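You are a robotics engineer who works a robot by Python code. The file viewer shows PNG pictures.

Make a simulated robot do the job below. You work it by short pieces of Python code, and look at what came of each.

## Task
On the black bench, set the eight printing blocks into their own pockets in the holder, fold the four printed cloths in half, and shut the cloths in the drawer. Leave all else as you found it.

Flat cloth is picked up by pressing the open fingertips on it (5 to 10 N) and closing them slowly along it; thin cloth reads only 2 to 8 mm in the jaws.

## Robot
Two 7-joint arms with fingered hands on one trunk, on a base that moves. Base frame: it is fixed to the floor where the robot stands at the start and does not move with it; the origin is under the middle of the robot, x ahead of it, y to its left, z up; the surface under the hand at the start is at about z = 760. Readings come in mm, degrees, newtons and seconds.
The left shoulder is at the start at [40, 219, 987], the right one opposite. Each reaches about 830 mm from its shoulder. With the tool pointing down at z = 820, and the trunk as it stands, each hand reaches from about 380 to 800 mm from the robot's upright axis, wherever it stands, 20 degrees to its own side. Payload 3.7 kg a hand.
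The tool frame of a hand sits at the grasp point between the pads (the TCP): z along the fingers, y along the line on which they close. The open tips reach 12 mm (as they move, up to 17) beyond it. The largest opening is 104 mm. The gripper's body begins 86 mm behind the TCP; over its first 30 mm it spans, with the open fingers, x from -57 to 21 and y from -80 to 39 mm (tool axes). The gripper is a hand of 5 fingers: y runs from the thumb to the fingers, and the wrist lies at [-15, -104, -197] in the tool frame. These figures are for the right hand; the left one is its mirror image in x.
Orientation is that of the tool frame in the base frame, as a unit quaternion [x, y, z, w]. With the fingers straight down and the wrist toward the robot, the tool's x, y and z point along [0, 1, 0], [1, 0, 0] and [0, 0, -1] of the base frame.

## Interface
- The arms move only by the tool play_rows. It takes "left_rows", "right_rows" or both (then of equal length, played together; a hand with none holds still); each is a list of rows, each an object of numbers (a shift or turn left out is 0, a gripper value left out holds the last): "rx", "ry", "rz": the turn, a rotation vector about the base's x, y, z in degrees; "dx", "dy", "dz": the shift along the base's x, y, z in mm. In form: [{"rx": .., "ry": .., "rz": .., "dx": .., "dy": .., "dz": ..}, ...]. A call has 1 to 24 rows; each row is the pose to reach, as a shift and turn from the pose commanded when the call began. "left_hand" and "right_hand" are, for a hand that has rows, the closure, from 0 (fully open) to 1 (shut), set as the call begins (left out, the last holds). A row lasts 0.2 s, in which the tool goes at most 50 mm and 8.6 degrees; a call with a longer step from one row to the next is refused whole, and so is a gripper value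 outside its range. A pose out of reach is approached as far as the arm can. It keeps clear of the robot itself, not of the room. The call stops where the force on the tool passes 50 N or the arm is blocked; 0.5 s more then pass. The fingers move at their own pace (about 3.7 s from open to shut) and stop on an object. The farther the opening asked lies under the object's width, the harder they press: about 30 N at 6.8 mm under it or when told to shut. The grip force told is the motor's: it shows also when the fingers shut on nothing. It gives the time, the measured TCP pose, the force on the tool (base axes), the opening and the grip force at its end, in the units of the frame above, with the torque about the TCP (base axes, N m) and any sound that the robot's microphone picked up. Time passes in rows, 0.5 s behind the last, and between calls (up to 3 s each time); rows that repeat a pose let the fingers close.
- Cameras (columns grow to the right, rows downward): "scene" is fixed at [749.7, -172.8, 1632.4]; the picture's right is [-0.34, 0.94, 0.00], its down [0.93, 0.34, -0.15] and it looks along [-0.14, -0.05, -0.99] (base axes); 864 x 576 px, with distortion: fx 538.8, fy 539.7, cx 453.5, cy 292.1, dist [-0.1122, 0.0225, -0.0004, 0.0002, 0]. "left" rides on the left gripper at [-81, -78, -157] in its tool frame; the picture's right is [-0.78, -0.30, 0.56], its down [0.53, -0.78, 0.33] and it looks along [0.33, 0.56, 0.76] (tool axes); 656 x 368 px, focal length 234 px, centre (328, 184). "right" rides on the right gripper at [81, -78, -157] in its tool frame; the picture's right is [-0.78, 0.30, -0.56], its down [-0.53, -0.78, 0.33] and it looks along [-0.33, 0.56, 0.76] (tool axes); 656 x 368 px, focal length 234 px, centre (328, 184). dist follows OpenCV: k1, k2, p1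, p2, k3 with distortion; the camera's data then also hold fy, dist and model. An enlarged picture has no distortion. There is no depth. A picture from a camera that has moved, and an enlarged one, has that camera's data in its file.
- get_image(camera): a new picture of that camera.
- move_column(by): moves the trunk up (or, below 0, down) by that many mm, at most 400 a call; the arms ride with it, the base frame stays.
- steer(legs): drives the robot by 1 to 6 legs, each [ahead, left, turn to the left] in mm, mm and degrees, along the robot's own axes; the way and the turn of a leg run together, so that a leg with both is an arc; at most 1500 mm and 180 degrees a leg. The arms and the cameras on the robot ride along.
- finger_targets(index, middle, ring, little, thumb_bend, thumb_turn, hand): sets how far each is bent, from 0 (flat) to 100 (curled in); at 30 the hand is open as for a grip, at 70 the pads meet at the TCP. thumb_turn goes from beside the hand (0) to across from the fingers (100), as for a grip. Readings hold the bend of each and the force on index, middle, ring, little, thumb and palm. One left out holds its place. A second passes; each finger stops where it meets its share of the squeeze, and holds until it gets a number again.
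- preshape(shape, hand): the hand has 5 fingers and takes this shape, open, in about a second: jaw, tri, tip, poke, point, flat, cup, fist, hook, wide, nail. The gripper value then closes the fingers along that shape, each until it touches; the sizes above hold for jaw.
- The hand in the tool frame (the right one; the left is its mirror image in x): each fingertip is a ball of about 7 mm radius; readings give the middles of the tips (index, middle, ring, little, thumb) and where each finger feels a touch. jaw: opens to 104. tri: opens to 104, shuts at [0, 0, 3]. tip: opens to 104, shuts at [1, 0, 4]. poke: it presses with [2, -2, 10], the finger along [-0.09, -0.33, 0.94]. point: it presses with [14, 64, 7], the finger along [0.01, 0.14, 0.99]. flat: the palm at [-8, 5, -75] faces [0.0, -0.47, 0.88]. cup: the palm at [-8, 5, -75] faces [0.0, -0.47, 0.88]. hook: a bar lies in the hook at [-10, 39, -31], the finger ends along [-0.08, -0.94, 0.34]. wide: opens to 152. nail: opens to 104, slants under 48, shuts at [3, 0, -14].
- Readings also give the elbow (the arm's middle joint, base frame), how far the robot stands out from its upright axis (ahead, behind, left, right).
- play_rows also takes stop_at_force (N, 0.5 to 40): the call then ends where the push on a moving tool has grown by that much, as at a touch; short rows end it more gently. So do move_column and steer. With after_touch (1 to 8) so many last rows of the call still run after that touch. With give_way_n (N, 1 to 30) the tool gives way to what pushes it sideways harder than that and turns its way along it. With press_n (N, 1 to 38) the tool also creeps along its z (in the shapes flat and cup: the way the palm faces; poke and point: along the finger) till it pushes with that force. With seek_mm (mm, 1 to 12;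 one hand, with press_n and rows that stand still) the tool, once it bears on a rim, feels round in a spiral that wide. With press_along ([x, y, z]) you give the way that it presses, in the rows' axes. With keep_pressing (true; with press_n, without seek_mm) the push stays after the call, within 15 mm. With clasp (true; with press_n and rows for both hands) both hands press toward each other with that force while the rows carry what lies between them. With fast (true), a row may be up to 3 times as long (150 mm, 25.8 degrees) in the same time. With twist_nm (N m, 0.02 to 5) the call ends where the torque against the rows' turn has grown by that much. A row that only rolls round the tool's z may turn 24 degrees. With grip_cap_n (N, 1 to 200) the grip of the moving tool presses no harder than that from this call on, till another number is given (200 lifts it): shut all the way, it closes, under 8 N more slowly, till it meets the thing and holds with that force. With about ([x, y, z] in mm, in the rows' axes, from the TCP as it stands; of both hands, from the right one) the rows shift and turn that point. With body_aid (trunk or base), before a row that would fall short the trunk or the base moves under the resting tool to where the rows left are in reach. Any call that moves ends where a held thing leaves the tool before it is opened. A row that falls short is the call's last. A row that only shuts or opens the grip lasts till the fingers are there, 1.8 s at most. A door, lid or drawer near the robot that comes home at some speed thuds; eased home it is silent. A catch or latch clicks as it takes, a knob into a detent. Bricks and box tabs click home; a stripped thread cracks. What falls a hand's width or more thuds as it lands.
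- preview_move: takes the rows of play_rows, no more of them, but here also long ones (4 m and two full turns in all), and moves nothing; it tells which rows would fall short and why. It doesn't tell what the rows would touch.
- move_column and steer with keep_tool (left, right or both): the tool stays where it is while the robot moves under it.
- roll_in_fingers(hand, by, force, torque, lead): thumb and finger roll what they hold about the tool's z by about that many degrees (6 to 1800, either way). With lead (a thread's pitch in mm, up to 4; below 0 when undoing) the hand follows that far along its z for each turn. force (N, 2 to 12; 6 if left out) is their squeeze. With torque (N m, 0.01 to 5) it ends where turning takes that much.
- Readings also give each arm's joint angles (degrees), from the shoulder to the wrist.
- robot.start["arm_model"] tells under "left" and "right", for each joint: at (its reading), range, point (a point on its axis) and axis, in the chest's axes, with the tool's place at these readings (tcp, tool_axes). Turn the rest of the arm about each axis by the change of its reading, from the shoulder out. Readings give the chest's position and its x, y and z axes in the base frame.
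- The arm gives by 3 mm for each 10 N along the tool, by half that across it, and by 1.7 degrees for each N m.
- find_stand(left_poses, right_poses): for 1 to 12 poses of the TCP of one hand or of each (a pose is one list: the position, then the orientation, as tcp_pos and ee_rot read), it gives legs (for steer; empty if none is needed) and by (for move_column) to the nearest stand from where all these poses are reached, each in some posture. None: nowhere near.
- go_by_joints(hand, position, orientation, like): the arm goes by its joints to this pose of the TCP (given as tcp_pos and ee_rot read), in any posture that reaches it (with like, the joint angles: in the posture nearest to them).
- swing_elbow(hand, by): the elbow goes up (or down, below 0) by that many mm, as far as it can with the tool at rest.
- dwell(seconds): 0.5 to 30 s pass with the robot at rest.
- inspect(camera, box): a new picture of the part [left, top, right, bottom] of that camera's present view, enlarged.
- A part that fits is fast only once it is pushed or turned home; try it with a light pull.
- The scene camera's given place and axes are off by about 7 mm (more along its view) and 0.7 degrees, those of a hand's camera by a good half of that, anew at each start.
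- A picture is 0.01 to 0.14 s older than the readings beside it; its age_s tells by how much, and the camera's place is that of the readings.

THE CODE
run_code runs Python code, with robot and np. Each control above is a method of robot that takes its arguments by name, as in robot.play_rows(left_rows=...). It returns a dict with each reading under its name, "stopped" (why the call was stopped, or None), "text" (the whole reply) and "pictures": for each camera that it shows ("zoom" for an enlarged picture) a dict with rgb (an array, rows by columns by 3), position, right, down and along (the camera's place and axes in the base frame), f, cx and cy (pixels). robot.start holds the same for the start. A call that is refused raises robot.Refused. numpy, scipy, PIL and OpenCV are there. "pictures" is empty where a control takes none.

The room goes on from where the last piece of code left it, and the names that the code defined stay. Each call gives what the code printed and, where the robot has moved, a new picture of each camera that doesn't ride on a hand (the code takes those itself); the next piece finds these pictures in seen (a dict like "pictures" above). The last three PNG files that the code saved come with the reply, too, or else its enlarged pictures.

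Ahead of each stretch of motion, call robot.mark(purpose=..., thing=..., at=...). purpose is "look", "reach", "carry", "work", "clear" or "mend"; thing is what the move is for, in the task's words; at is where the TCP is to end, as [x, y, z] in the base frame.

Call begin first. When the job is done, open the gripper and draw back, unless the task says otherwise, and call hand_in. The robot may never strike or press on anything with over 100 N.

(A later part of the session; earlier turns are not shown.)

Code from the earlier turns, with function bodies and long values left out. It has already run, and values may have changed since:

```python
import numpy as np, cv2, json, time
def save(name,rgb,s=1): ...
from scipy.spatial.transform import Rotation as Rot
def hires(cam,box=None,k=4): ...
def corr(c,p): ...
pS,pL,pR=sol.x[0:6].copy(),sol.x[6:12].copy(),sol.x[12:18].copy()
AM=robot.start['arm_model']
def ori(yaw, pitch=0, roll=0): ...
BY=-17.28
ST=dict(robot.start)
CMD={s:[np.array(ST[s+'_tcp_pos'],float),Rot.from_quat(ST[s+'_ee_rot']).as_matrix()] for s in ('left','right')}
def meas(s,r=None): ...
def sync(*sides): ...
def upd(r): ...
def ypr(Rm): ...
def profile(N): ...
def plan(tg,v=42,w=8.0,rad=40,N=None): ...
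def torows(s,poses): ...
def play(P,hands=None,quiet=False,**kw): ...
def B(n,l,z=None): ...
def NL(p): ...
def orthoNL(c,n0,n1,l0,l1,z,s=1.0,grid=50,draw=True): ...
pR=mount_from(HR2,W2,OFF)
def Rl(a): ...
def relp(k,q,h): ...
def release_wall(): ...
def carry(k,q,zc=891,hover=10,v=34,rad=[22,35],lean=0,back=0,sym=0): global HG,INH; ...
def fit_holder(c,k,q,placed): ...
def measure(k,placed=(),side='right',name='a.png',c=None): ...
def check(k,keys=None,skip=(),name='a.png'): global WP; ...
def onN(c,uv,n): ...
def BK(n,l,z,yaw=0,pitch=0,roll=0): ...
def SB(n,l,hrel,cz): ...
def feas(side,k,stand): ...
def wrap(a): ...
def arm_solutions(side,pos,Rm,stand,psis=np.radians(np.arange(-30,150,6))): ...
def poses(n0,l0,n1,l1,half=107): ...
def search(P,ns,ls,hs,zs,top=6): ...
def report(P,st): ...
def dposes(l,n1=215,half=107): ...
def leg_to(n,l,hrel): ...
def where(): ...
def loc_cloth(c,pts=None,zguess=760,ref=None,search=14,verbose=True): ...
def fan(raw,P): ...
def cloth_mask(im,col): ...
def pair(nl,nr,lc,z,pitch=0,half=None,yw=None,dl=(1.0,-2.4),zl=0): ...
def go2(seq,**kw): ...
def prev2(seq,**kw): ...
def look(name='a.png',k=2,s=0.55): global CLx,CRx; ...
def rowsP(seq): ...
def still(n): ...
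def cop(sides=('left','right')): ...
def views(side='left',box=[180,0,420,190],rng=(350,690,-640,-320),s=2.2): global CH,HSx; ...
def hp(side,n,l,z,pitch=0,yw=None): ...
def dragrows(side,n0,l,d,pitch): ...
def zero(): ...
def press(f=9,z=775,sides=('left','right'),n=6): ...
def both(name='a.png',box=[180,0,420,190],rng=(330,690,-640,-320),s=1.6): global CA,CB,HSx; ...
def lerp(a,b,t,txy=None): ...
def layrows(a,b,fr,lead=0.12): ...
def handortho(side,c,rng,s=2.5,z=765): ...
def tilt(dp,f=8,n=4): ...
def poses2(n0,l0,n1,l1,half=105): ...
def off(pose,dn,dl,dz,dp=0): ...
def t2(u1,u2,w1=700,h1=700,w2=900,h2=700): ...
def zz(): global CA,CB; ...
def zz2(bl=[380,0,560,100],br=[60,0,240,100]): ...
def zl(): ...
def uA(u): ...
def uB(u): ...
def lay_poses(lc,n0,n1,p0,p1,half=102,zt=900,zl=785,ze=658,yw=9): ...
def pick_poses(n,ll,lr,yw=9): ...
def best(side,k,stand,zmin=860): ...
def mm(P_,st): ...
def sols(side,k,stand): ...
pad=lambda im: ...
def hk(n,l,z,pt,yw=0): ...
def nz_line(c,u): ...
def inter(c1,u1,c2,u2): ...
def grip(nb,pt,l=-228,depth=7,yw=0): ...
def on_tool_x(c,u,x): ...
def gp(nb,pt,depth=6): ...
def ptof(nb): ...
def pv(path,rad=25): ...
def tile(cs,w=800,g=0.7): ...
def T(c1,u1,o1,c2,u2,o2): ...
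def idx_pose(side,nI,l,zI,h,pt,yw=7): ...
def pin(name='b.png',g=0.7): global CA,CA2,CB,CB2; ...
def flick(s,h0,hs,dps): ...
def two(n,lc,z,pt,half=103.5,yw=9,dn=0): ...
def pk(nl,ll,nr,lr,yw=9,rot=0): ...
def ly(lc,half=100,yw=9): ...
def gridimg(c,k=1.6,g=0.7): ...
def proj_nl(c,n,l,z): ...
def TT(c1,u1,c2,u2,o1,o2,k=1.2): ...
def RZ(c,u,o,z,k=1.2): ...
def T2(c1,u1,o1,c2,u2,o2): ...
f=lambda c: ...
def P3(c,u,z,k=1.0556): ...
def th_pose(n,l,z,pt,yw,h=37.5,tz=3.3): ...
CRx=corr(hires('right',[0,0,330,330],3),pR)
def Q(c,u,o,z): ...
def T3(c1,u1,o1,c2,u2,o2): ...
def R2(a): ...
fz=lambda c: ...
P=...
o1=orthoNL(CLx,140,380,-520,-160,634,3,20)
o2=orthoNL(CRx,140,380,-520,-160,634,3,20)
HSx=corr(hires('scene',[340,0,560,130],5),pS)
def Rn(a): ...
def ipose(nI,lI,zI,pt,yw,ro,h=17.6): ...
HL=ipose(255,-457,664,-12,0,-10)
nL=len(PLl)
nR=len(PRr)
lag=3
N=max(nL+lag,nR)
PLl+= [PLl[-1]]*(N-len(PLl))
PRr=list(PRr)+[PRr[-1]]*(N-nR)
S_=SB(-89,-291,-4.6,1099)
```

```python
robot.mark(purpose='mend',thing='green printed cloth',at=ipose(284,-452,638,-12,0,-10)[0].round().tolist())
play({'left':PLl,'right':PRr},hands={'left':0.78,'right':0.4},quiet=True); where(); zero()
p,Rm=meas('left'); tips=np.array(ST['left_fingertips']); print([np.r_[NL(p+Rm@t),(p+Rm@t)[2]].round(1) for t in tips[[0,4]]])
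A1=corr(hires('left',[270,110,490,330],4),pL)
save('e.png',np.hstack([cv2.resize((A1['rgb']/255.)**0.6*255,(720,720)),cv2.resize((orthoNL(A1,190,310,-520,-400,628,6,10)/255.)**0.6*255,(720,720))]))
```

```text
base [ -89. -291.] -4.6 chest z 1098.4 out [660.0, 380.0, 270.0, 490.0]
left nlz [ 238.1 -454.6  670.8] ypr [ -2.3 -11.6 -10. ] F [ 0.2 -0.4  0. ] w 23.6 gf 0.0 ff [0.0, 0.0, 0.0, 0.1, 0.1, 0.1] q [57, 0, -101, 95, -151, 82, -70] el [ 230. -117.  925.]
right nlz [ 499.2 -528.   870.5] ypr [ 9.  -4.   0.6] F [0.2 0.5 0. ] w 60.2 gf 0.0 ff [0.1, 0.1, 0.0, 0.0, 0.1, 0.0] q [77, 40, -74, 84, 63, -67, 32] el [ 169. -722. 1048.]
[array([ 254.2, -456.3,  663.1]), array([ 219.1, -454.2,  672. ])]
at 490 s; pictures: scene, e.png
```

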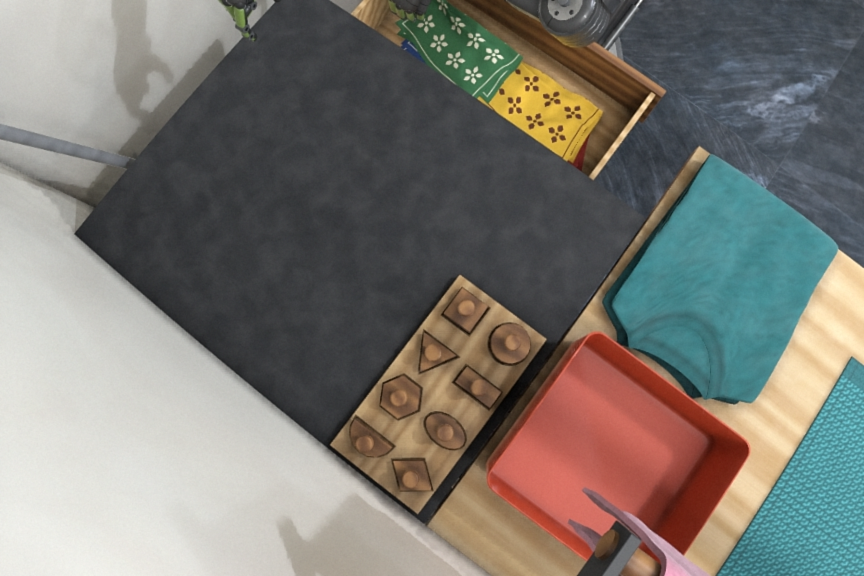

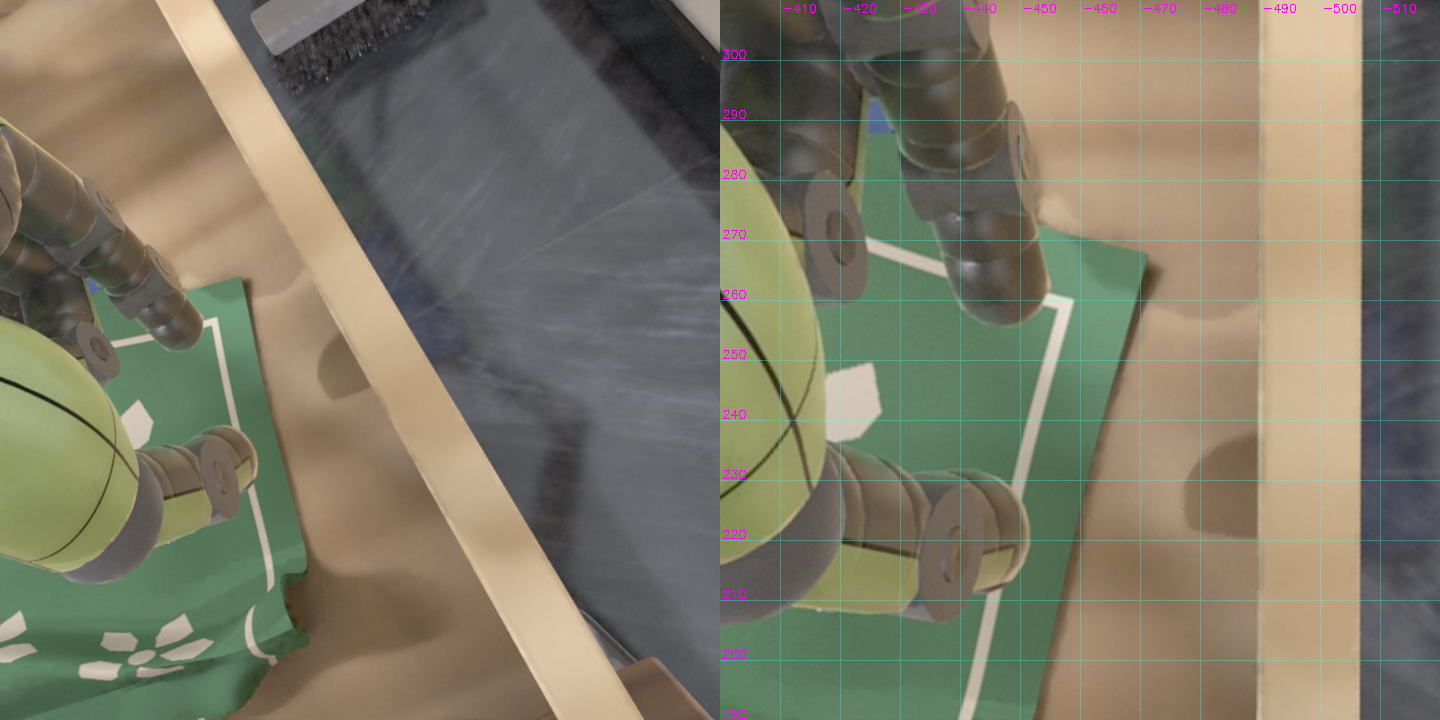

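```python
rows=[ipose(n_,l_,z_,-12,0,-10) for n_,l_,z_ in ((257,-460,654),(259.5,-463.5,644),(260,-464,640),(260,-464,639),(260,-464,639),(260,-464,639))]
r=play({'left':rows},hands={'left':0.78},press_n=2,press_along=[0,0,-1],quiet=True); where(); c_=cop(('left',))
p,Rm=meas('left'); tips=np.array(ST['left_fingertips']); print([np.r_[NL(p+Rm@t),(p+Rm@t)[2]].round(1) for t in tips[[0,4]]])
A1=corr(hires('left',[270,110,490,330],4),pL)
save('e.png',np.hstack([cv2.resize((A1['rgb']/255.)**0.6*255,(720,720)),cv2.resize((orthoNL(A1,190,310,-520,-400,628,6,10)/255.)**0.6*255,(720,720))]))
```

```text
base [ -89. -291.] -4.6 chest z 1098.4 out [660.0, 380.0, 270.0, 490.0]
left nlz [ 242.9 -462.7  646.5] ypr [ -2.4 -11.5 -10.1] F [ 0.2 -0.7  4.2] w 20.9 gf 0.0 ff [0.0, 0.1, 0.1, 0.0, 0.0, 0.1] q [56, -2, -102, 89, -152, 78, -71] el [ 223. -125.  917.]
right nlz [ 499.1 -528.3  870.6] ypr [ 9.  -4.   0.6] F [ 0.1  0.4 -0.3] w 60.2 gf 0.1 ff [0.0, 0.0, 0.0, 0.0, 0.0, 0.0] q [77, 40, -74, 84, 63, -67, 32] el [ 169. -722. 1048.]
left F [-0.1 -0.3  4.2] T [ 0.01 -0.04  0.  ] centre of pressure n,l [8. 6.]
[array([ 258.6, -464.1,  638.7]), array([ 224. , -462.3,  647.7])]
at 491 s; pictures: scene, e.png
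```

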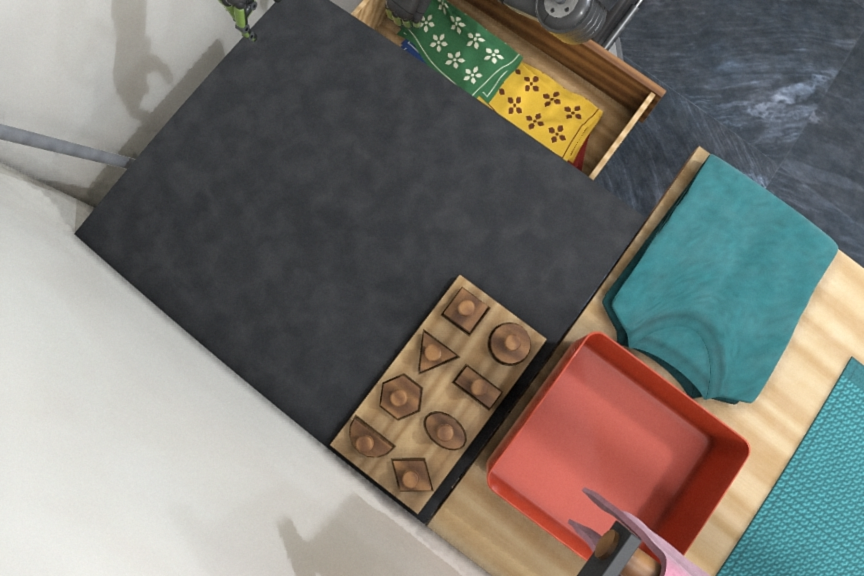

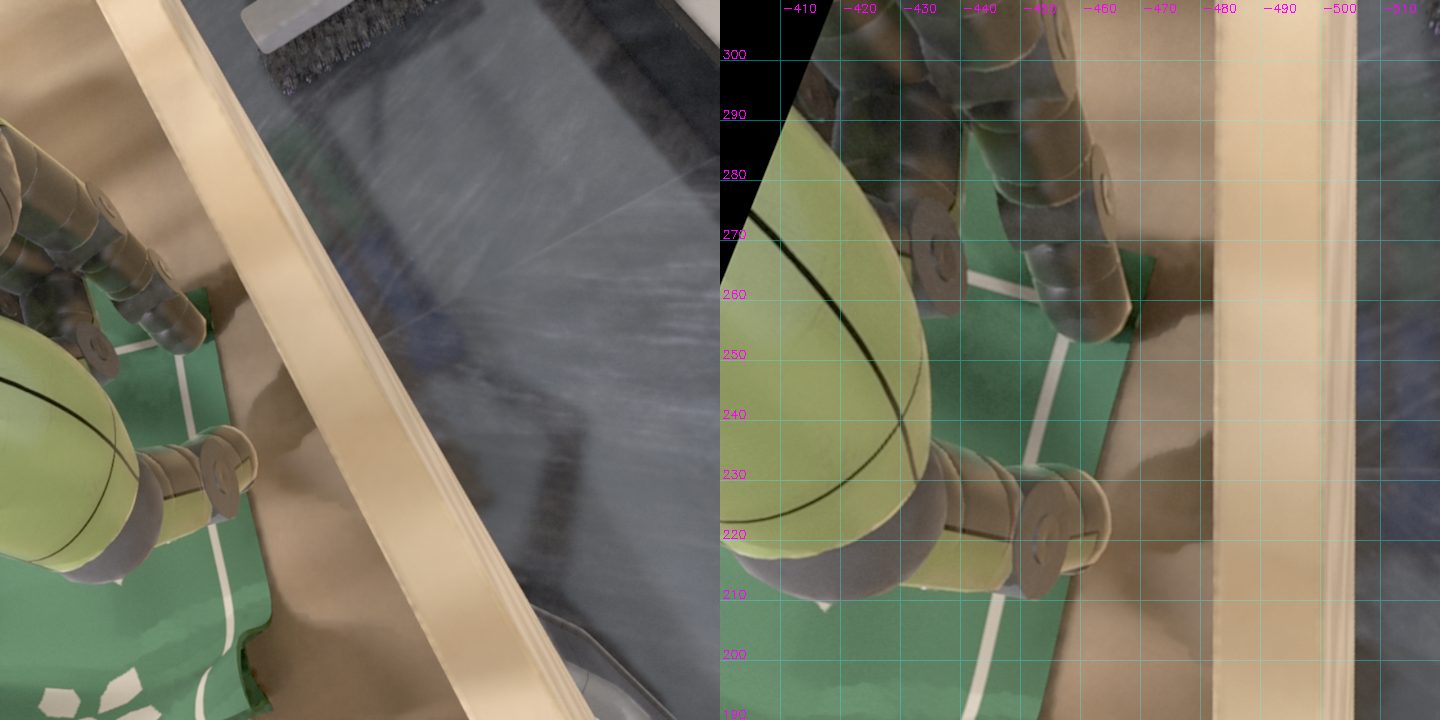

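```python
p,Rm=CMD['left']
r=play({'left':[(p+B(26*t,5*t,0),Rm) for t in profile(6)]},hands={'left':0.78},press_n=2,press_along=[0,0,-1],quiet=True); where(); c_=cop(('left',))
A1=corr(hires('left',[200,110,490,368],3),pL)
save('e.png',(A1['rgb']/255.)**0.6*255)
HSx=corr(hires('scene',[340,0,560,130],5),pS); save('b.png',(orthoNL(HSx,140,320,-520,-160,640,3,20)/255.)**0.8*255)
```

```text
base [ -89. -291.] -4.6 chest z 1098.4 out [660.0, 380.0, 270.0, 490.0]
left nlz [ 269.3 -457.3  647.7] ypr [ -2.1 -11.8 -10.1] F [-0.2 -1.   2. ] w 20.3 gf 0.0 ff [0.0, 0.0, 0.2, 0.0, 0.0, 0.0] q [57, 0, -101, 87, -150, 75, -73] el [ 230. -119.  924.]
right nlz [ 499.1 -528.2  870.6] ypr [ 9.  -4.   0.6] F [ 0.   0.5 -0.1] w 60.2 gf 0.0 ff [0.1, 0.0, 0.0, 0.0, 0.0, 0.1] q [77, 40, -74, 84, 63, -67, 32] el [ 169. -722. 1048.]
left F [-0.6 -0.5  2. ] T [ 0.05 -0.04  0.01] centre of pressure n,l [11. 27.]
at 493 s; pictures: scene, e.png, b.png
```

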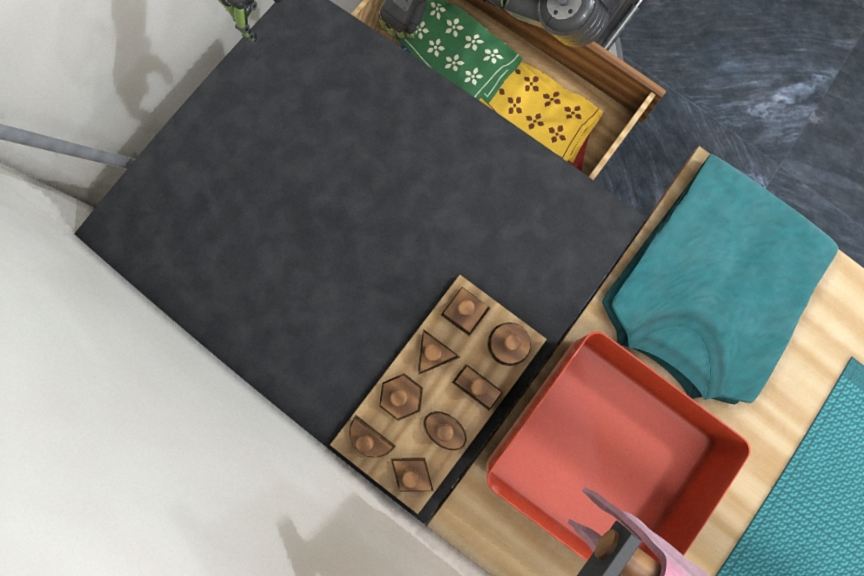

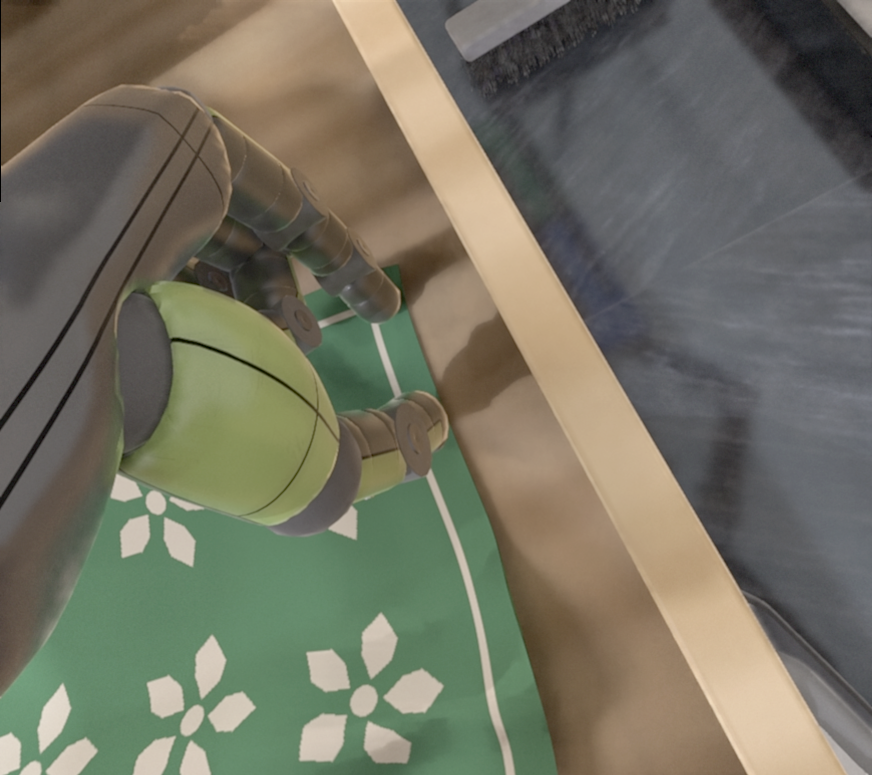

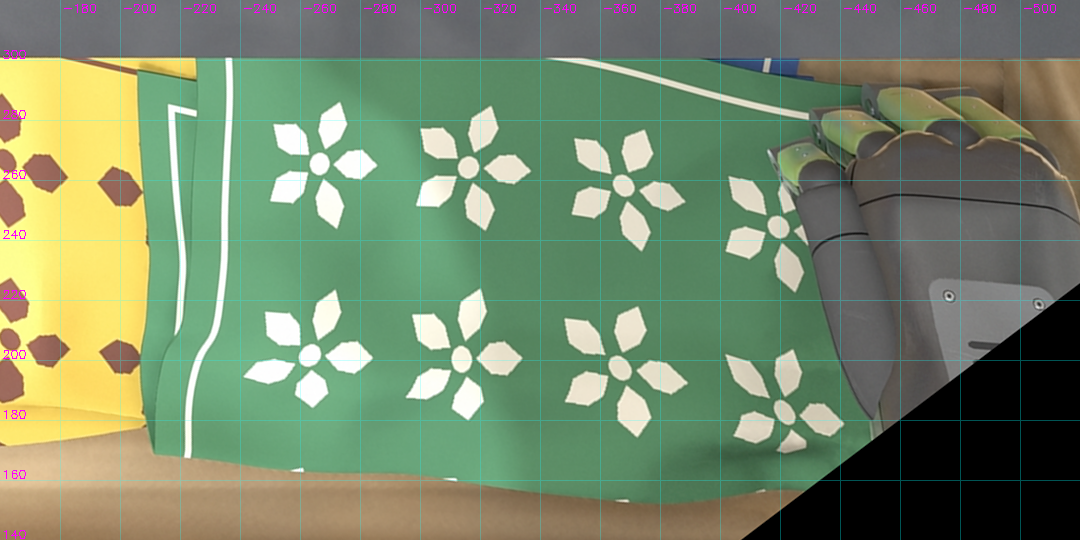

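```python
LBL=-230.5
def gpl(nb,pt,depth=6):
    R_=Rl(pt)@ori(BY); return (B(nb,LBL,676.7)+R_[:,2]*depth,R_)
p,Rm=CMD['left']
OUT=[(p+B(0,0,25),Rm),hp('left',262,-425,745,-10,2),hk(255,-330,825,12,-4),hk(240,-250,830,32,-8)]
g0=gpl(72.5,52.3); w1=(g0[0]-26*g0[1][:,2],g0[1])
IN=[hk(200,-205,812,48,-12),hk(76,-185,790,62,-12),hk(52,-205,714,58,-8),w1]
def pvl(path,rad=25,v=42):
    P=plan({'left':path},v,8,rad); n=len(P['left']); ii=np.unique(np.linspace(0,n-1,min(n,24)).round().astype(int))
    r=robot.preview_move(left_rows=torows('left',[P['left'][i] for i in ii])); print(n,r['text'].split('\n')[0][:500]); return P
pvl(OUT); pvl(OUT+IN); pvl(OUT+IN+[g0]+[gpl(nb,ptof(nb)) for nb in (150,250,345,373)]);
```

```text
10 left hand would fall short: row 10 (row 10: joint 4, 6 at its end (1 is at the shoulder); short by 14.0 mm and 3.0 degrees; the last pose is in reach with the trunk moved by 50.0 mm; with body_aid the robot looks for a place from which the rows are in reach)
18 left hand would fall short: row 9, 10, 11, 12, 13, 14, 15, 16, 17, 18 (row 9: joint 4, 6 at its end (1 is at the shoulder); short by 16.0 mm and 4.0 degrees; no clear posture reaches the last pose from here; it does with the base -71.0 mm ahead and 71.0 to the left; it does with the tool turned by [3.0, -12.0, 8.0] degrees about the base axes; with body_aid the robot looks for a place from which the rows are in reach)
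26 left hand would fall short: row 8, 9, 10, 11, 12, 13, 14, 15, 16, 17, 18, 19, 20, 21, 22, 23, 24 (row 8: joint 4, 6 at its end (1 is at the shoulder); short by 18.0 mm and 5.0 degrees; another posture of the arm reaches the last pose; with body_aid the robot looks for a place from which the rows are in reach)
at 493 s; pictures: scene
```

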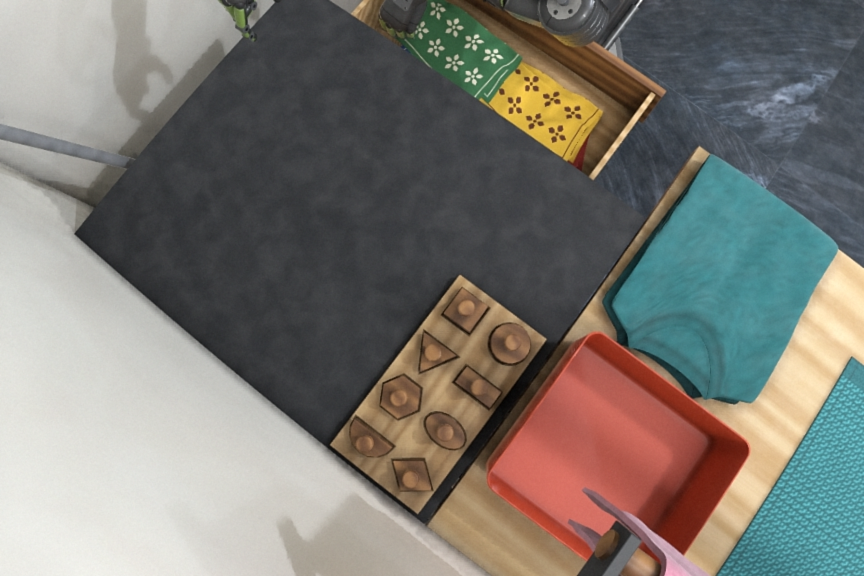

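```python
def sh(path,dn,dl=0): return [(q[0]+B(dn,dl,0),q[1]) for q in path]
OUT=[(p+B(0,0,25),Rm),hp('left',262,-425,745,-10,2),hk(290,-350,840,5,-4)]
for back,dl in ((100,0),(110,-30),(110,-60),(110,30)):
    print('back',back,'base l shift',-dl)
    IN=[hk(175,-260,830,30,-8),hk(70,-205,800,55,-12),hk(48,-215,716,56,-8),w1]
    pvl(OUT+sh(IN,back,dl)); pvl(OUT+sh(IN+[g0]+[gpl(nb,ptof(nb)) for nb in (150,250,345,373)],back,dl))
    S_=SB(-89-back,-291-dl,-4.6,1099); print([round(best('left',q,S_,zmin=0)[0]) for q in IN+[g0]+[gpl(nb,ptof(nb)) for nb in (150,250,345,373)]])
print(AM['left']['range'])
```

```text
back 100 base l shift 0
17 left hand would fall short: row 10, 11, 12, 13, 14, 15, 16, 17 (row 10: joint 3, 4, 6 at its end (1 is at the shoulder); short by 3.0 mm and 1.0 degrees; another posture of the arm reaches the last pose; with body_aid the robot looks for a place from which the rows are in reach)
24 left hand would fall short: row 10, 11, 12, 13, 14, 15, 16, 17, 18, 19, 20, 21, 22, 23, 24 (row 10: joint 3, 4, 6 at its end (1 is at the shoulder); short by 21.0 mm and 5.0 degrees; another posture of the arm reaches the last pose; with body_aid the robot looks for a place from which the rows are in reach)
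[3, 11, 32, 38, 41, 45, 38, 19, 13]
back 110 base l shift 30
17 left hand would fall short: row 11, 12, 13, 14, 15, 16, 17 (row 11: joint 3, 6 at its end (1 is at the shoulder); short by 27.0 mm and 6.0 degrees; another posture of the arm reaches the last pose; with body_aid the robot looks for a place from which the rows are in reach)
24 left hand would fall short: row 10, 11, 12, 13, 14, 15, 16, 17, 18, 19, 20, 21, 22, 23, 24 (row 10: joint 3, 6 at its end (1 is at the shoulder); short by 11.0 mm and 3.0 degrees; another posture of the arm reaches the last pose; with body_aid the robot looks for a place from which the rows are in reach)
[8, 13, 33, 41, 42, 42, 35, 14, 7]
back 110 base l shift 60
17 left hand would fall short: row 11, 12, 13, 14, 15, 16, 17 (row 11: joint 2, 3, 6 at its end (1 is at the shoulder); short by 16.0 mm and 4.0 degrees; another posture of the arm reaches the last pose; with body_aid the robot looks for a place from which the rows are in reach)
24 left hand would fall short: row 11, 12, 13, 14, 15, 16, 17, 18, 19, 20, 21, 22, 23, 24 (row 11: joint 2, 3, 6 at its end (1 is at the shoulder); short by 39.0 mm and 8.0 degrees; another posture of the arm reaches the last pose; with body_aid the robot looks for a place from which the rows are in reach)
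[12, 15, 36, 39, 38, 39, 33, 11, 1]
back 110 base l shift -30
17 left hand would fall short: row 10, 11, 12, 13, 14, 15, 16, 17 (row 10: joint 3, 4, 5 at its end (1 is at the shoulder); short by 18.0 mm and 4.0 degrees; another posture of the arm reaches the last pose; with body_aid the robot looks for a place from which the rows are in reach)
24 left hand would fall short: row 10, 11, 12, 13, 14, 15, 16, 17, 18, 19, 20, 21, 22, 23, 24 (row 10: joint 3, 4, 5 at its end (1 is at the shoulder); short by 36.0 mm and 8.0 degrees; another posture of the arm reaches the last pose; with body_aid the robot looks for a place from which the rows are in reach)
[1, 10, 30, 35, 39, 43, 39, 19, 13]
[[-66.0, 170.0], [-23.0, 147.0], [-147.0, 147.0], [2.0, 144.0], [-164.0, 164.0], [-115.0, 115.0], [-172.0, 172.0]]
at 493 s; pictures: scene
```

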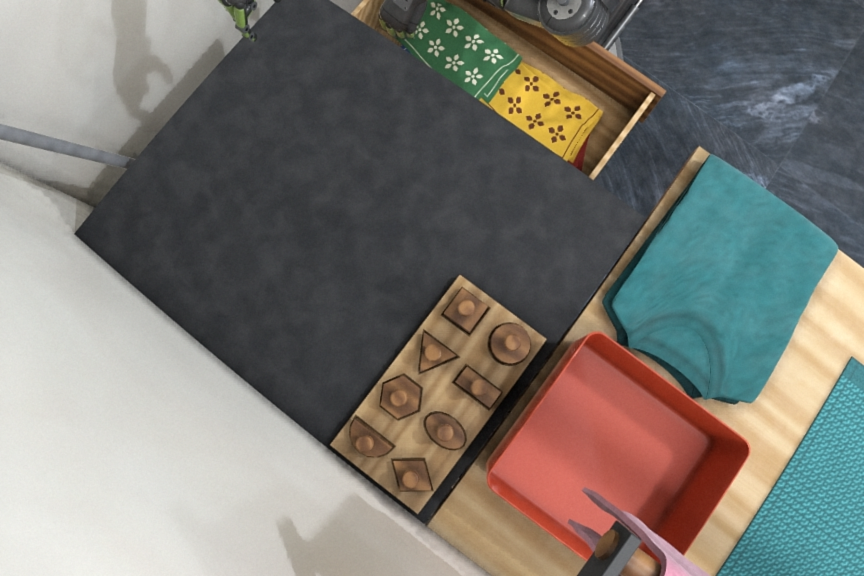

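```python
def pv2(L,R,rad=25,v=42,lagR=0):
    PL=plan({'left':L},v,8,rad)['left']; PR=[tuple(CMD['right'])]*lagR+list(plan({'right':R},v,8,rad)['right'])
    n=max(len(PL),len(PR)); PL=list(PL)+[PL[-1]]*(n-len(PL)); PR=PR+[PR[-1]]*(n-len(PR))
    ii=np.unique(np.linspace(0,n-1,min(n,24)).round().astype(int))
    r=robot.preview_move(left_rows=torows('left',[PL[i] for i in ii]),right_rows=torows('right',[PR[i] for i in ii])); print(n,' | '.join(x[:330] for x in r['text'].split('\n') if 'fingertips' not in x)); return {'left':PL,'right':PR}
OUT=[(p+B(0,0,25),Rm),hp('left',262,-425,745,-10,2),hp('left',300,-330,850,-6,6),hp('left',400,-110,865,0,9)]
g0=gp(72.5,52.3); w1=(g0[0]-26*g0[1][:,2],g0[1])
for back,dl in ((0,0),(15,-37),(40,-37),(40,0),(60,-37)):
    print('back',back,'base l shift',-dl)
    IN=[hk(340,-400,845,18,10),hk(240,-350,815,45,12),hk(72,-360,790,62,12),hk(52,-335,712,58,12),w1]
    pv2(OUT,sh(IN+[g0],back,dl),lagR=6); pv2(OUT,sh(IN+[g0]+[gp(nb,ptof(nb)) for nb in (150,250,345,380)],back,dl),lagR=6)
```

```text
back 0 base l shift 0
25 right hand would fall short: row 16, 17, 18, 19, 20, 21, 22, 23 (row 16: the arm would meet the robot's body; short by 39.0 mm and 4.0 degrees; another posture of the arm reaches the last pose; with body_aid the robot looks for a place from which the rows are in reach)
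33 right hand would fall short: row 13, 14, 15, 16, 17, 18, 23, 24 (row 13: the arm would meet the robot's body; short by 70.0 mm and 7.0 degrees; the last pose is in reach with the trunk moved by -100.0 mm; with body_aid the robot looks for a place from which the rows are in reach)
back 15 base l shift 37
25 every row is in reach
32 right hand would fall short: row 23, 24 (row 23: the arm would meet the robot's body; short by 7.0 mm and 1.0 degrees; the last pose is in reach with the trunk moved by -50.0 mm; with body_aid the robot looks for a place from which the rows are in reach)
back 40 base l shift 37
24 every row is in reach
31 right hand would fall short: row 23, 24 (row 23: the arm would meet the robot's body; short by 18.0 mm and 2.0 degrees; the last pose is in reach with the trunk moved by -100.0 mm; with body_aid the robot looks for a place from which the rows are in reach)
back 40 base l shift 0
25 every row is in reach
32 right hand would fall short: row 23, 24 (row 23: the arm would meet the robot's body; short by 68.0 mm and 8.0 degrees; the last pose is in reach with the trunk moved by -100.0 mm; with body_aid the robot looks for a place from which the rows are in reach)
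back 60 base l shift 37
24 every row is in reach
31 right hand would fall short: row 23, 24 (row 23: the arm would meet the robot's body; short by 28.0 mm and 3.0 degrees; the last pose is in reach with the trunk moved by -100.0 mm; with body_aid the robot looks for a place from which the rows are in reach)
at 493 s; pictures: scene
```

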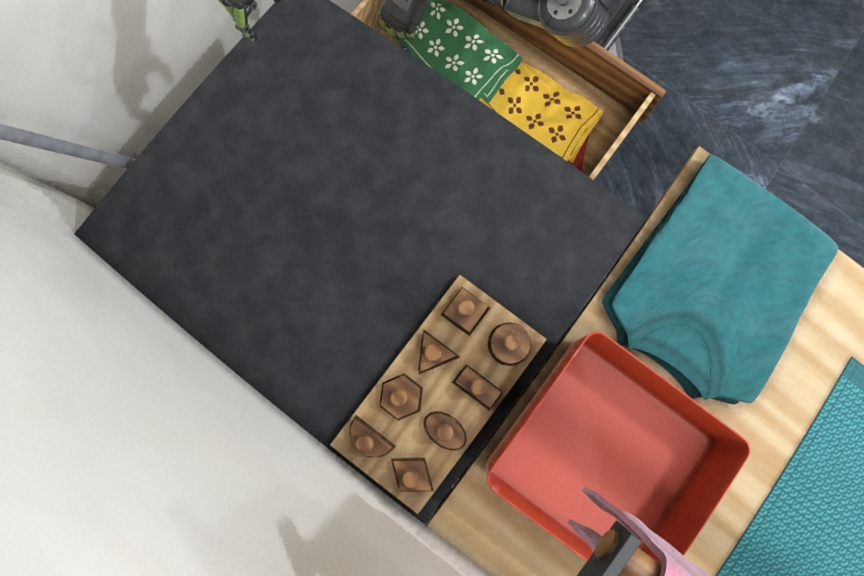

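```python
for back,dl in ((15,-60),(15,-80),(15,-100),(25,-80),(0,-80),(0,-100)):
    print('back',back,'base l shift',-dl)
    IN=[hk(340,-380,845,18,10),hk(240,-335,815,45,12),hk(72,-330,790,62,12),hk(52,-300,712,58,10),w1]
    OUT=[(p+B(0,0,25),Rm),hp('left',262,-425,745,-10,2),hp('left',300,-330,850,-6,6),hp('left',400,-130,865,0,9)]
    pv2(OUT,sh(IN+[g0],back,dl),lagR=6); pv2(OUT,sh(IN+[g0]+[gp(nb,ptof(nb)) for nb in (150,250,345,385)],back,dl),lagR=6)
```

```text
back 15 base l shift 60
24 every row is in reach
31 right hand would fall short: row 16, 17 (row 16: the arm would meet the robot's body; short by 54.0 mm and 6.0 degrees; the last pose is in reach with the trunk moved by -50.0 mm; with body_aid the robot looks for a place from which the rows are in reach)
back 15 base l shift 80
24 every row is in reach
31 every row is in reach
back 15 base l shift 100
23 every row is in reach
31 every row is in reach
back 25 base l shift 80
23 every row is in reach
31 every row is in reach
back 0 base l shift 80
24 right hand would fall short: row 21, 22, 23, 24 (row 21: the arm would meet the robot's body; short by 10.0 mm and 1.0 degrees; another posture of the arm reaches the last pose; with body_aid the robot looks for a place from which the rows are in reach)
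31 right hand would fall short: row 16, 17, 18, 19 (row 16: the arm would meet the robot's body; short by 46.0 mm and 5.0 degrees; another posture of the arm reaches the last pose; with body_aid the robot looks for a place from which the rows are in reach)
back 0 base l shift 100
24 right hand would fall short: row 22, 23 (row 22: the arm would meet the robot's body; short by 31.0 mm and 4.0 degrees; another posture of the arm reaches the last pose; with body_aid the robot looks for a place from which the rows are in reach)
31 right hand would fall short: row 16, 17 (row 16: the arm would meet the robot's body; short by 23.0 mm and 2.0 degrees; another posture of the arm reaches the last pose; with body_aid the robot looks for a place from which the rows are in reach)
at 493 s; pictures: scene
```

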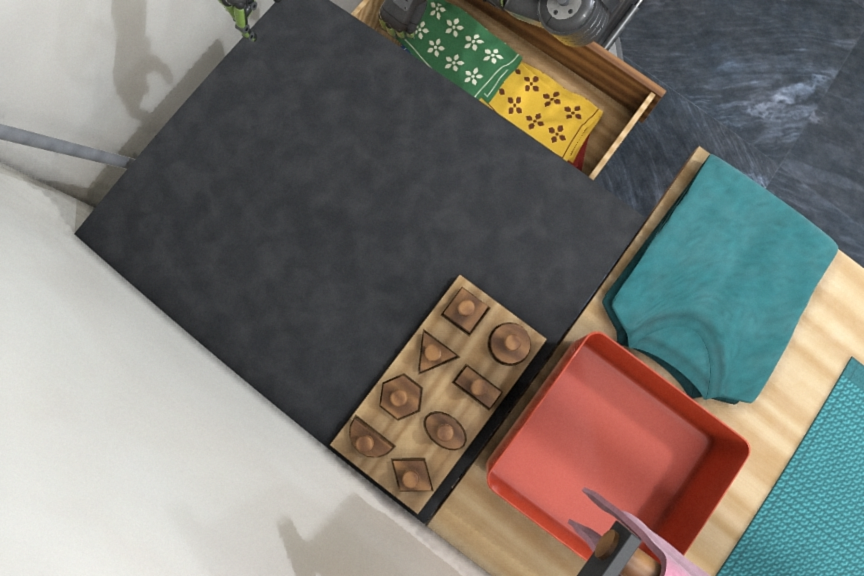

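```python
robot.mark(purpose='clear',thing='green printed cloth',at=B(385,-170,870).round().tolist())
p,Rm=CMD['left']
play({'left':[(p+B(0,0,dz),Rm) for dz in (8,24)]},hands={'left':0.78},quiet=True)
OUT=[hp('left',262,-425,745,-10,2),hp('left',295,-335,850,-6,6),hp('left',385,-170,870,-4,9)]
P=pvl(OUT,rad=40)
play(P,hands={'left':0.3},quiet=True); where()
CLx=corr(hires('left',[240,0,656,368],3),pL)
save('a.png',(orthoNL(CLx,130,400,-510,60,636,2.4,20)/255.)**0.75*255)
HSx=corr(hires('scene',[340,0,680,220],4),pS); save('b.png',(orthoNL(HSx,120,330,-520,80,640,2.3,20)/255.)**0.9*255)
```

```text
12 every row is in reach
base [ -89. -291.] -4.6 chest z 1099.6 out [660.0, 380.0, 520.0, 480.0]
left nlz [ 385.7 -169.1  869.4] ypr [-8.9 -3.9 -0.8] F [ 0.1 -0.6  0.2] w 74.7 gf 0.1 ff [0.0, 0.0, 0.1, 0.0, 0.0, 0.1] q [82, 51, -86, 121, -126, 77, -111] el [ 199.  139. 1071.]
right nlz [ 499.4 -527.5  870.7] ypr [ 9.  -4.   0.6] F [-0.   0.7  0.1] w 60.2 gf 0.1 ff [0.1, 0.0, 0.0, 0.0, 0.0, 0.1] q [77, 40, -74, 84, 63, -67, 32] el [ 169. -723. 1048.]
at 497 s; pictures: scene, a.png, b.png
```

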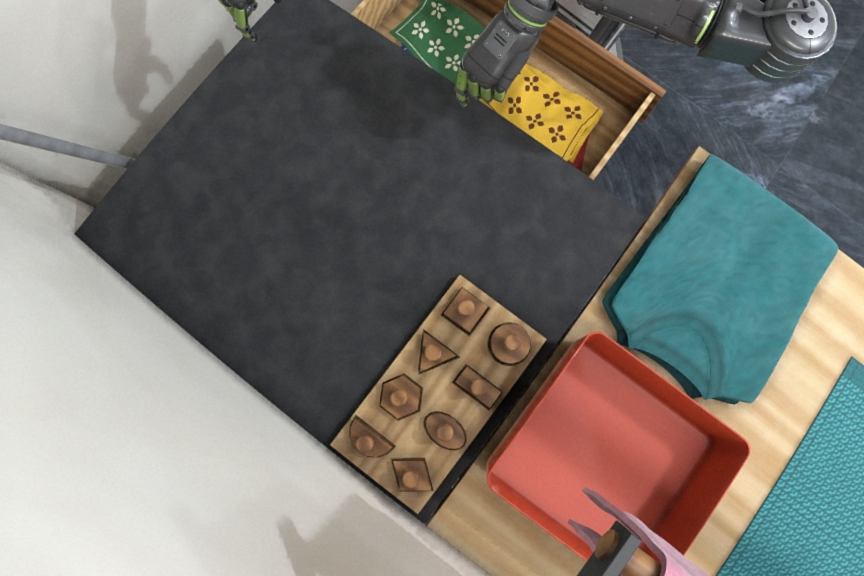

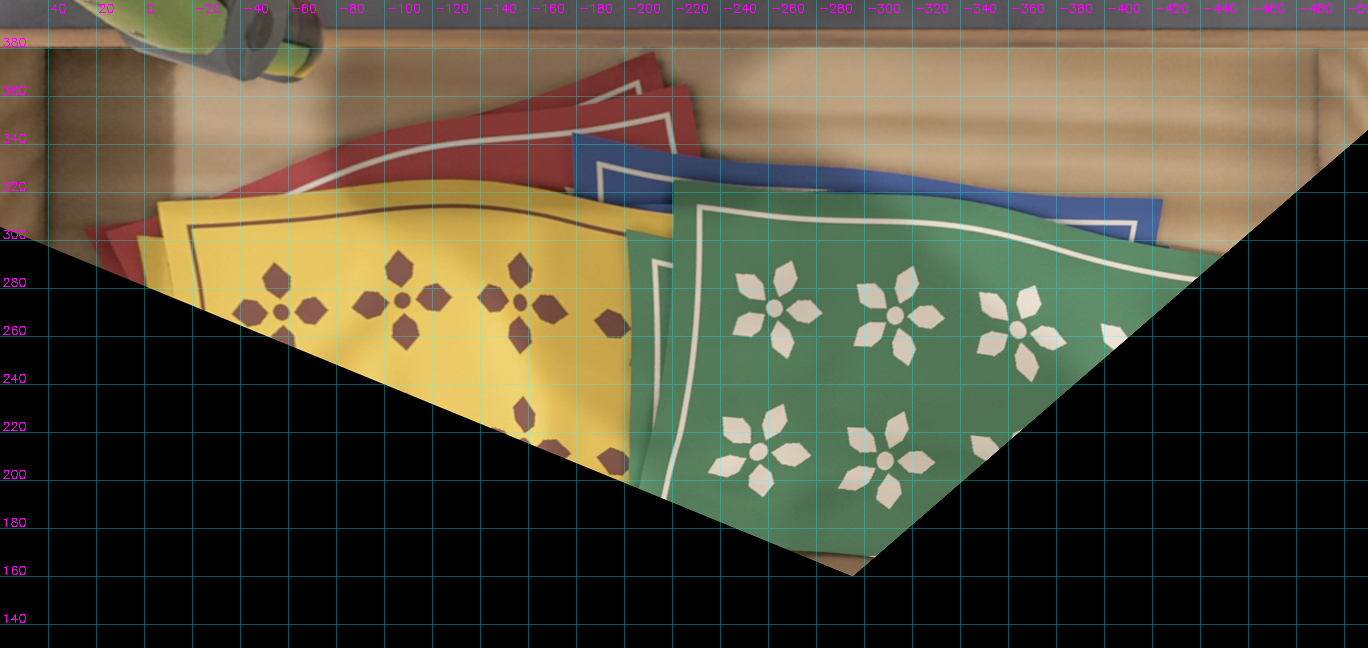

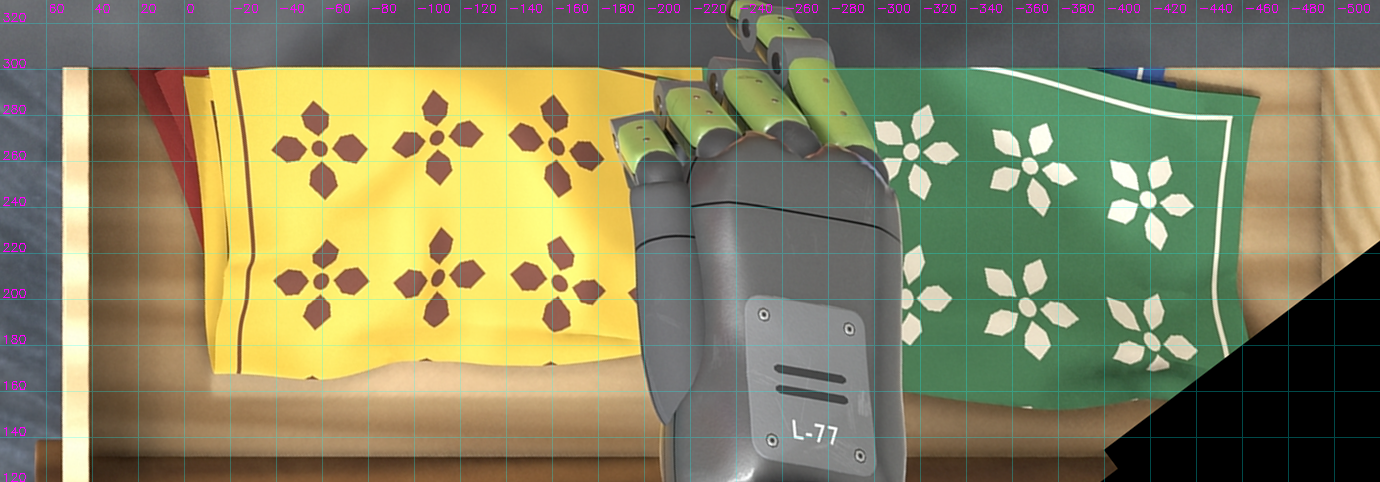

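```python
g0=gp(72.5,52.3); w1=(g0[0]-26*g0[1][:,2],g0[1])
robot.mark(purpose='reach',thing='drawer handle',at=g0[0].round().tolist())
lg=leg_to(-120,-200,-4.6); print(lg)
r=upd(robot.steer(legs=[lg])); sync(); print(r['stopped'])
r=upd(robot.preshape(shape='jaw',hand='right')); where()
IN=[hk(340,-370,845,18,10),hk(240,-325,815,45,12),hk(72,-310,790,62,12),hk(50,-285,716,58,9),w1]
P=pv(IN); pv(IN+[g0]+[gp(nb,ptof(nb)) for nb in (150,250)]) if False else None
Pf=plan({'right':IN+[g0]+[gp(nb,ptof(nb)) for nb in (150,250,345,385)]},42,8,25)['right']; ii=np.unique(np.linspace(0,len(Pf)-1,24).round().astype(int))
print(robot.preview_move(right_rows=torows('right',[Pf[i] for i in ii]))['text'][:300])
for q in P['right']: print(np.r_[NL(q[0]),q[0][2]].round(),(ypr(q[1])-[BY,0,0]).round())
HSx=corr(hires('scene',[480,0,720,200],4),pS); save('b.png',(orthoNL(HSx,90,400,-200,100,730,2.5,20)/255.)**0.9*255)
```

```text
[-37.9, 88.7, 0.0]
None
base [-119. -202.] -4.3 chest z 1099.6 out [680.0, 380.0, 520.0, 480.0]
left nlz [354.3 -80.6 869.2] ypr [-9.  -3.9 -0.8] F [ 0.5 -0.5  0.2] w 74.7 gf 0.1 ff [0.1, 0.0, 0.0, 0.0, 0.1, 0.0] q [82, 51, -86, 121, -126, 77, -111] el [ 169.  229. 1071.]
right nlz [ 468.  -438.8  870.5] ypr [ 8.9 -4.   0.6] F [-0.3  0.2  0.1] w 99.8 gf 0.1 ff [0.1, 0.1, 0.1, 0.1, 0.0, 0.0] q [77, 40, -74, 84, 63, -67, 32] el [ 137. -633. 1048.]
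16 every row is in reach
every row is in reach
right fingertips at the last pose, as now bent (base frame): [[326.0, -321.0, 729.0], [320.0, -337.0, 726.0], [313.0, -352.0, 725.0], [292.0, -363.0, 724.0], [299.0, -319.0, 617.0]]
[ 450. -429.  867.] [ 9. -1.  0.]
[ 417. -412.  861.] [9. 5. 0.]
[ 381. -392.  853.] [10. 11.  0.]
[ 345. -373.  846.] [10. 17.  0.]
[ 314. -358.  837.] [10. 25.  0.]
[ 285. -345.  828.] [11. 33.  0.]
[ 255. -332.  820.] [12. 41.  0.]
[ 218. -323.  812.] [12. 47.  0.]
[ 177. -319.  806.] [12. 51. -0.]
[ 136. -316.  800.] [12. 55. -0.]
[  96. -312.  793.] [12. 60. -0.]
[  66. -303.  769.] [11. 61.  0.]
[  55. -290.  732.] [10. 59.  0.]
[  52. -259.  706.] [ 6. 56.  0.]
[  55. -230.  695.] [ 2. 54.  0.]
[  57. -214.  689.] [ 0. 52. -0.]
at 499 s; pictures: scene, b.png
```

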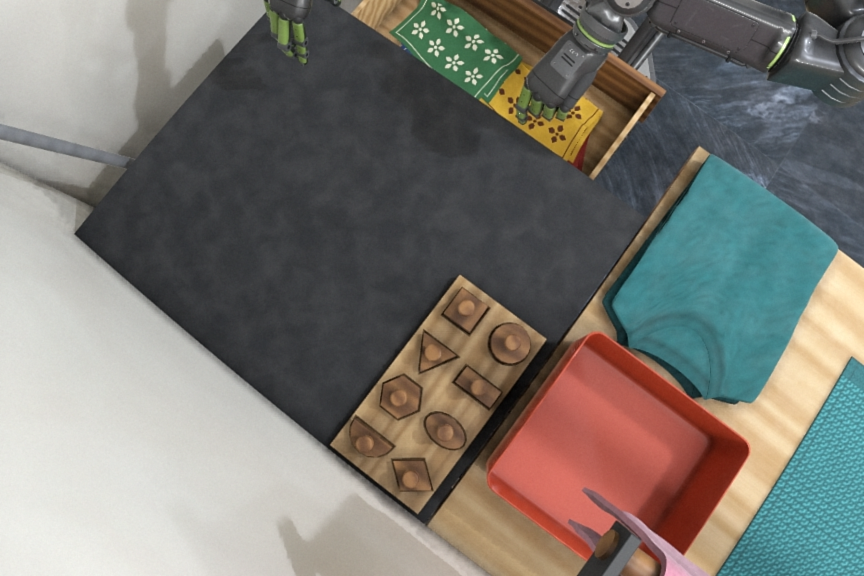

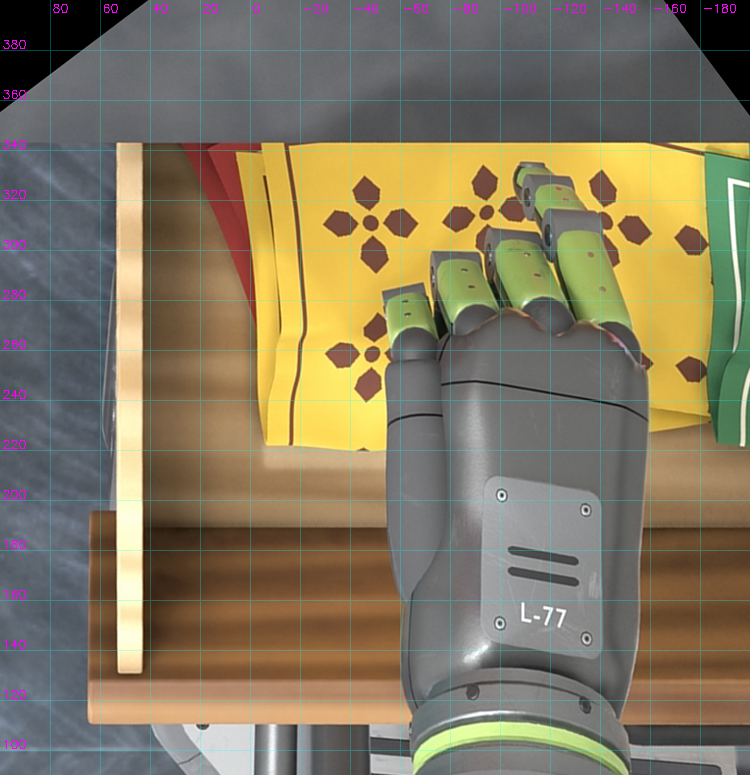

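```python
play(P,hands={'right':0.58},quiet=True); where()
CRx=corr(hires('right',[150,100,450,368],3),pR); im=np.ascontiguousarray(((CRx['rgb']/255.)**0.7*255).astype(np.uint8))
for l_ in range(-288,-150,13):
    u=proj_nl(CRx,72.5,l_,676.7); cv2.circle(im,(int(u[0]),int(u[1])),3,(255,0,255),-1)
save('a.png',im)
```

```text
base [-119. -202.] -4.3 chest z 1099.3 out [520.0, 380.0, 520.0, 380.0]
left nlz [353.6 -79.7 869.6] ypr [-9.  -3.8 -0.7] F [ 0.3 -0.7  0.4] w 74.7 gf 0.1 ff [0.1, 0.0, 0.0, 0.0, 0.1, 0.1] q [82, 51, -86, 121, -126, 77, -111] el [ 169.  229. 1071.]
right nlz [  57.4 -216.   688.9] ypr [ 0.1 52.4 -0.2] F [-0.1 -1.7 -2.1] w 43.1 gf 0.1 ff [0.1, 0.0, 0.1, 0.1, 0.0, 0.1] q [-5, 21, -99, 100, -97, -95, 100] el [-134. -515.  798.]
at 504 s; pictures: scene, a.png
```

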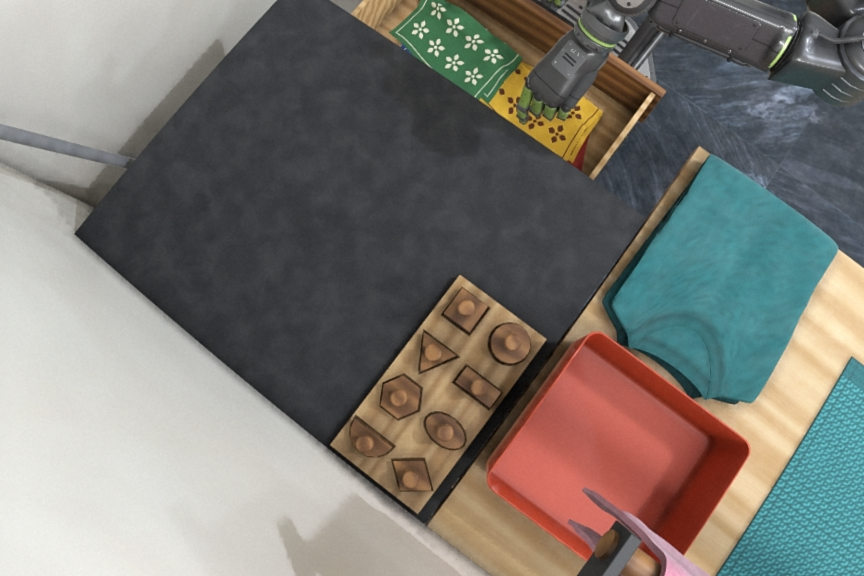

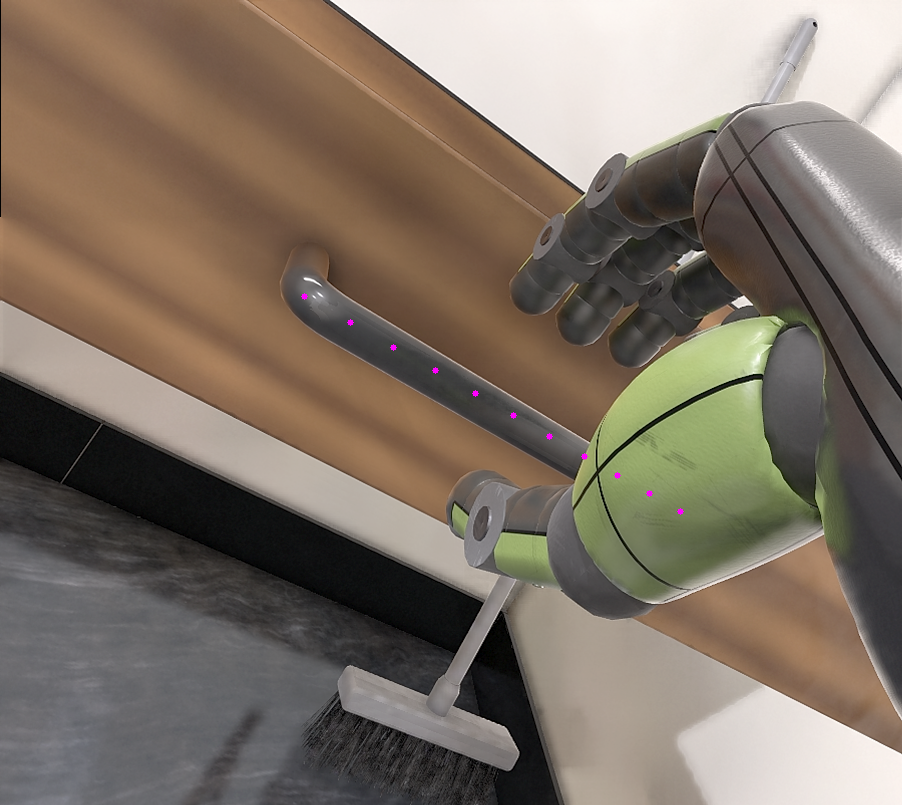

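```python
r=play({'right':[lerp(w1,g0,0.6),g0]+[g0]*6},hands={'right':1.0},grip_cap_n=200,quiet=True); where()
CRx=corr(hires('right',[150,100,450,368],3),pR); save('a.png',(CRx['rgb']/255.)**0.7*255)
```

```text
base [-118. -202.] -4.3 chest z 1099.2 out [520.0, 380.0, 520.0, 370.0]
left nlz [354.6 -79.5 869.2] ypr [-9.  -3.8 -0.7] F [ 0.4 -0.6  0.3] w 74.7 gf 0.2 ff [0.0, 0.0, 0.1, 0.1, 0.1, 0.1] q [82, 51, -86, 121, -126, 77, -111] el [ 169.  229. 1071.]
right nlz [  80.2 -216.8  670.8] ypr [ 1.4 52.3 -1.5] F [ 5.1 -0.8 -2.2] w 3.4 gf 29.9 ff [14.0, 7.0, 3.8, 8.8, 28.0, 0.1] q [-3, 20, -97, 96, -94, -93, 102] el [-123. -512.  795.]
at 506 s; pictures: scene, a.png
```

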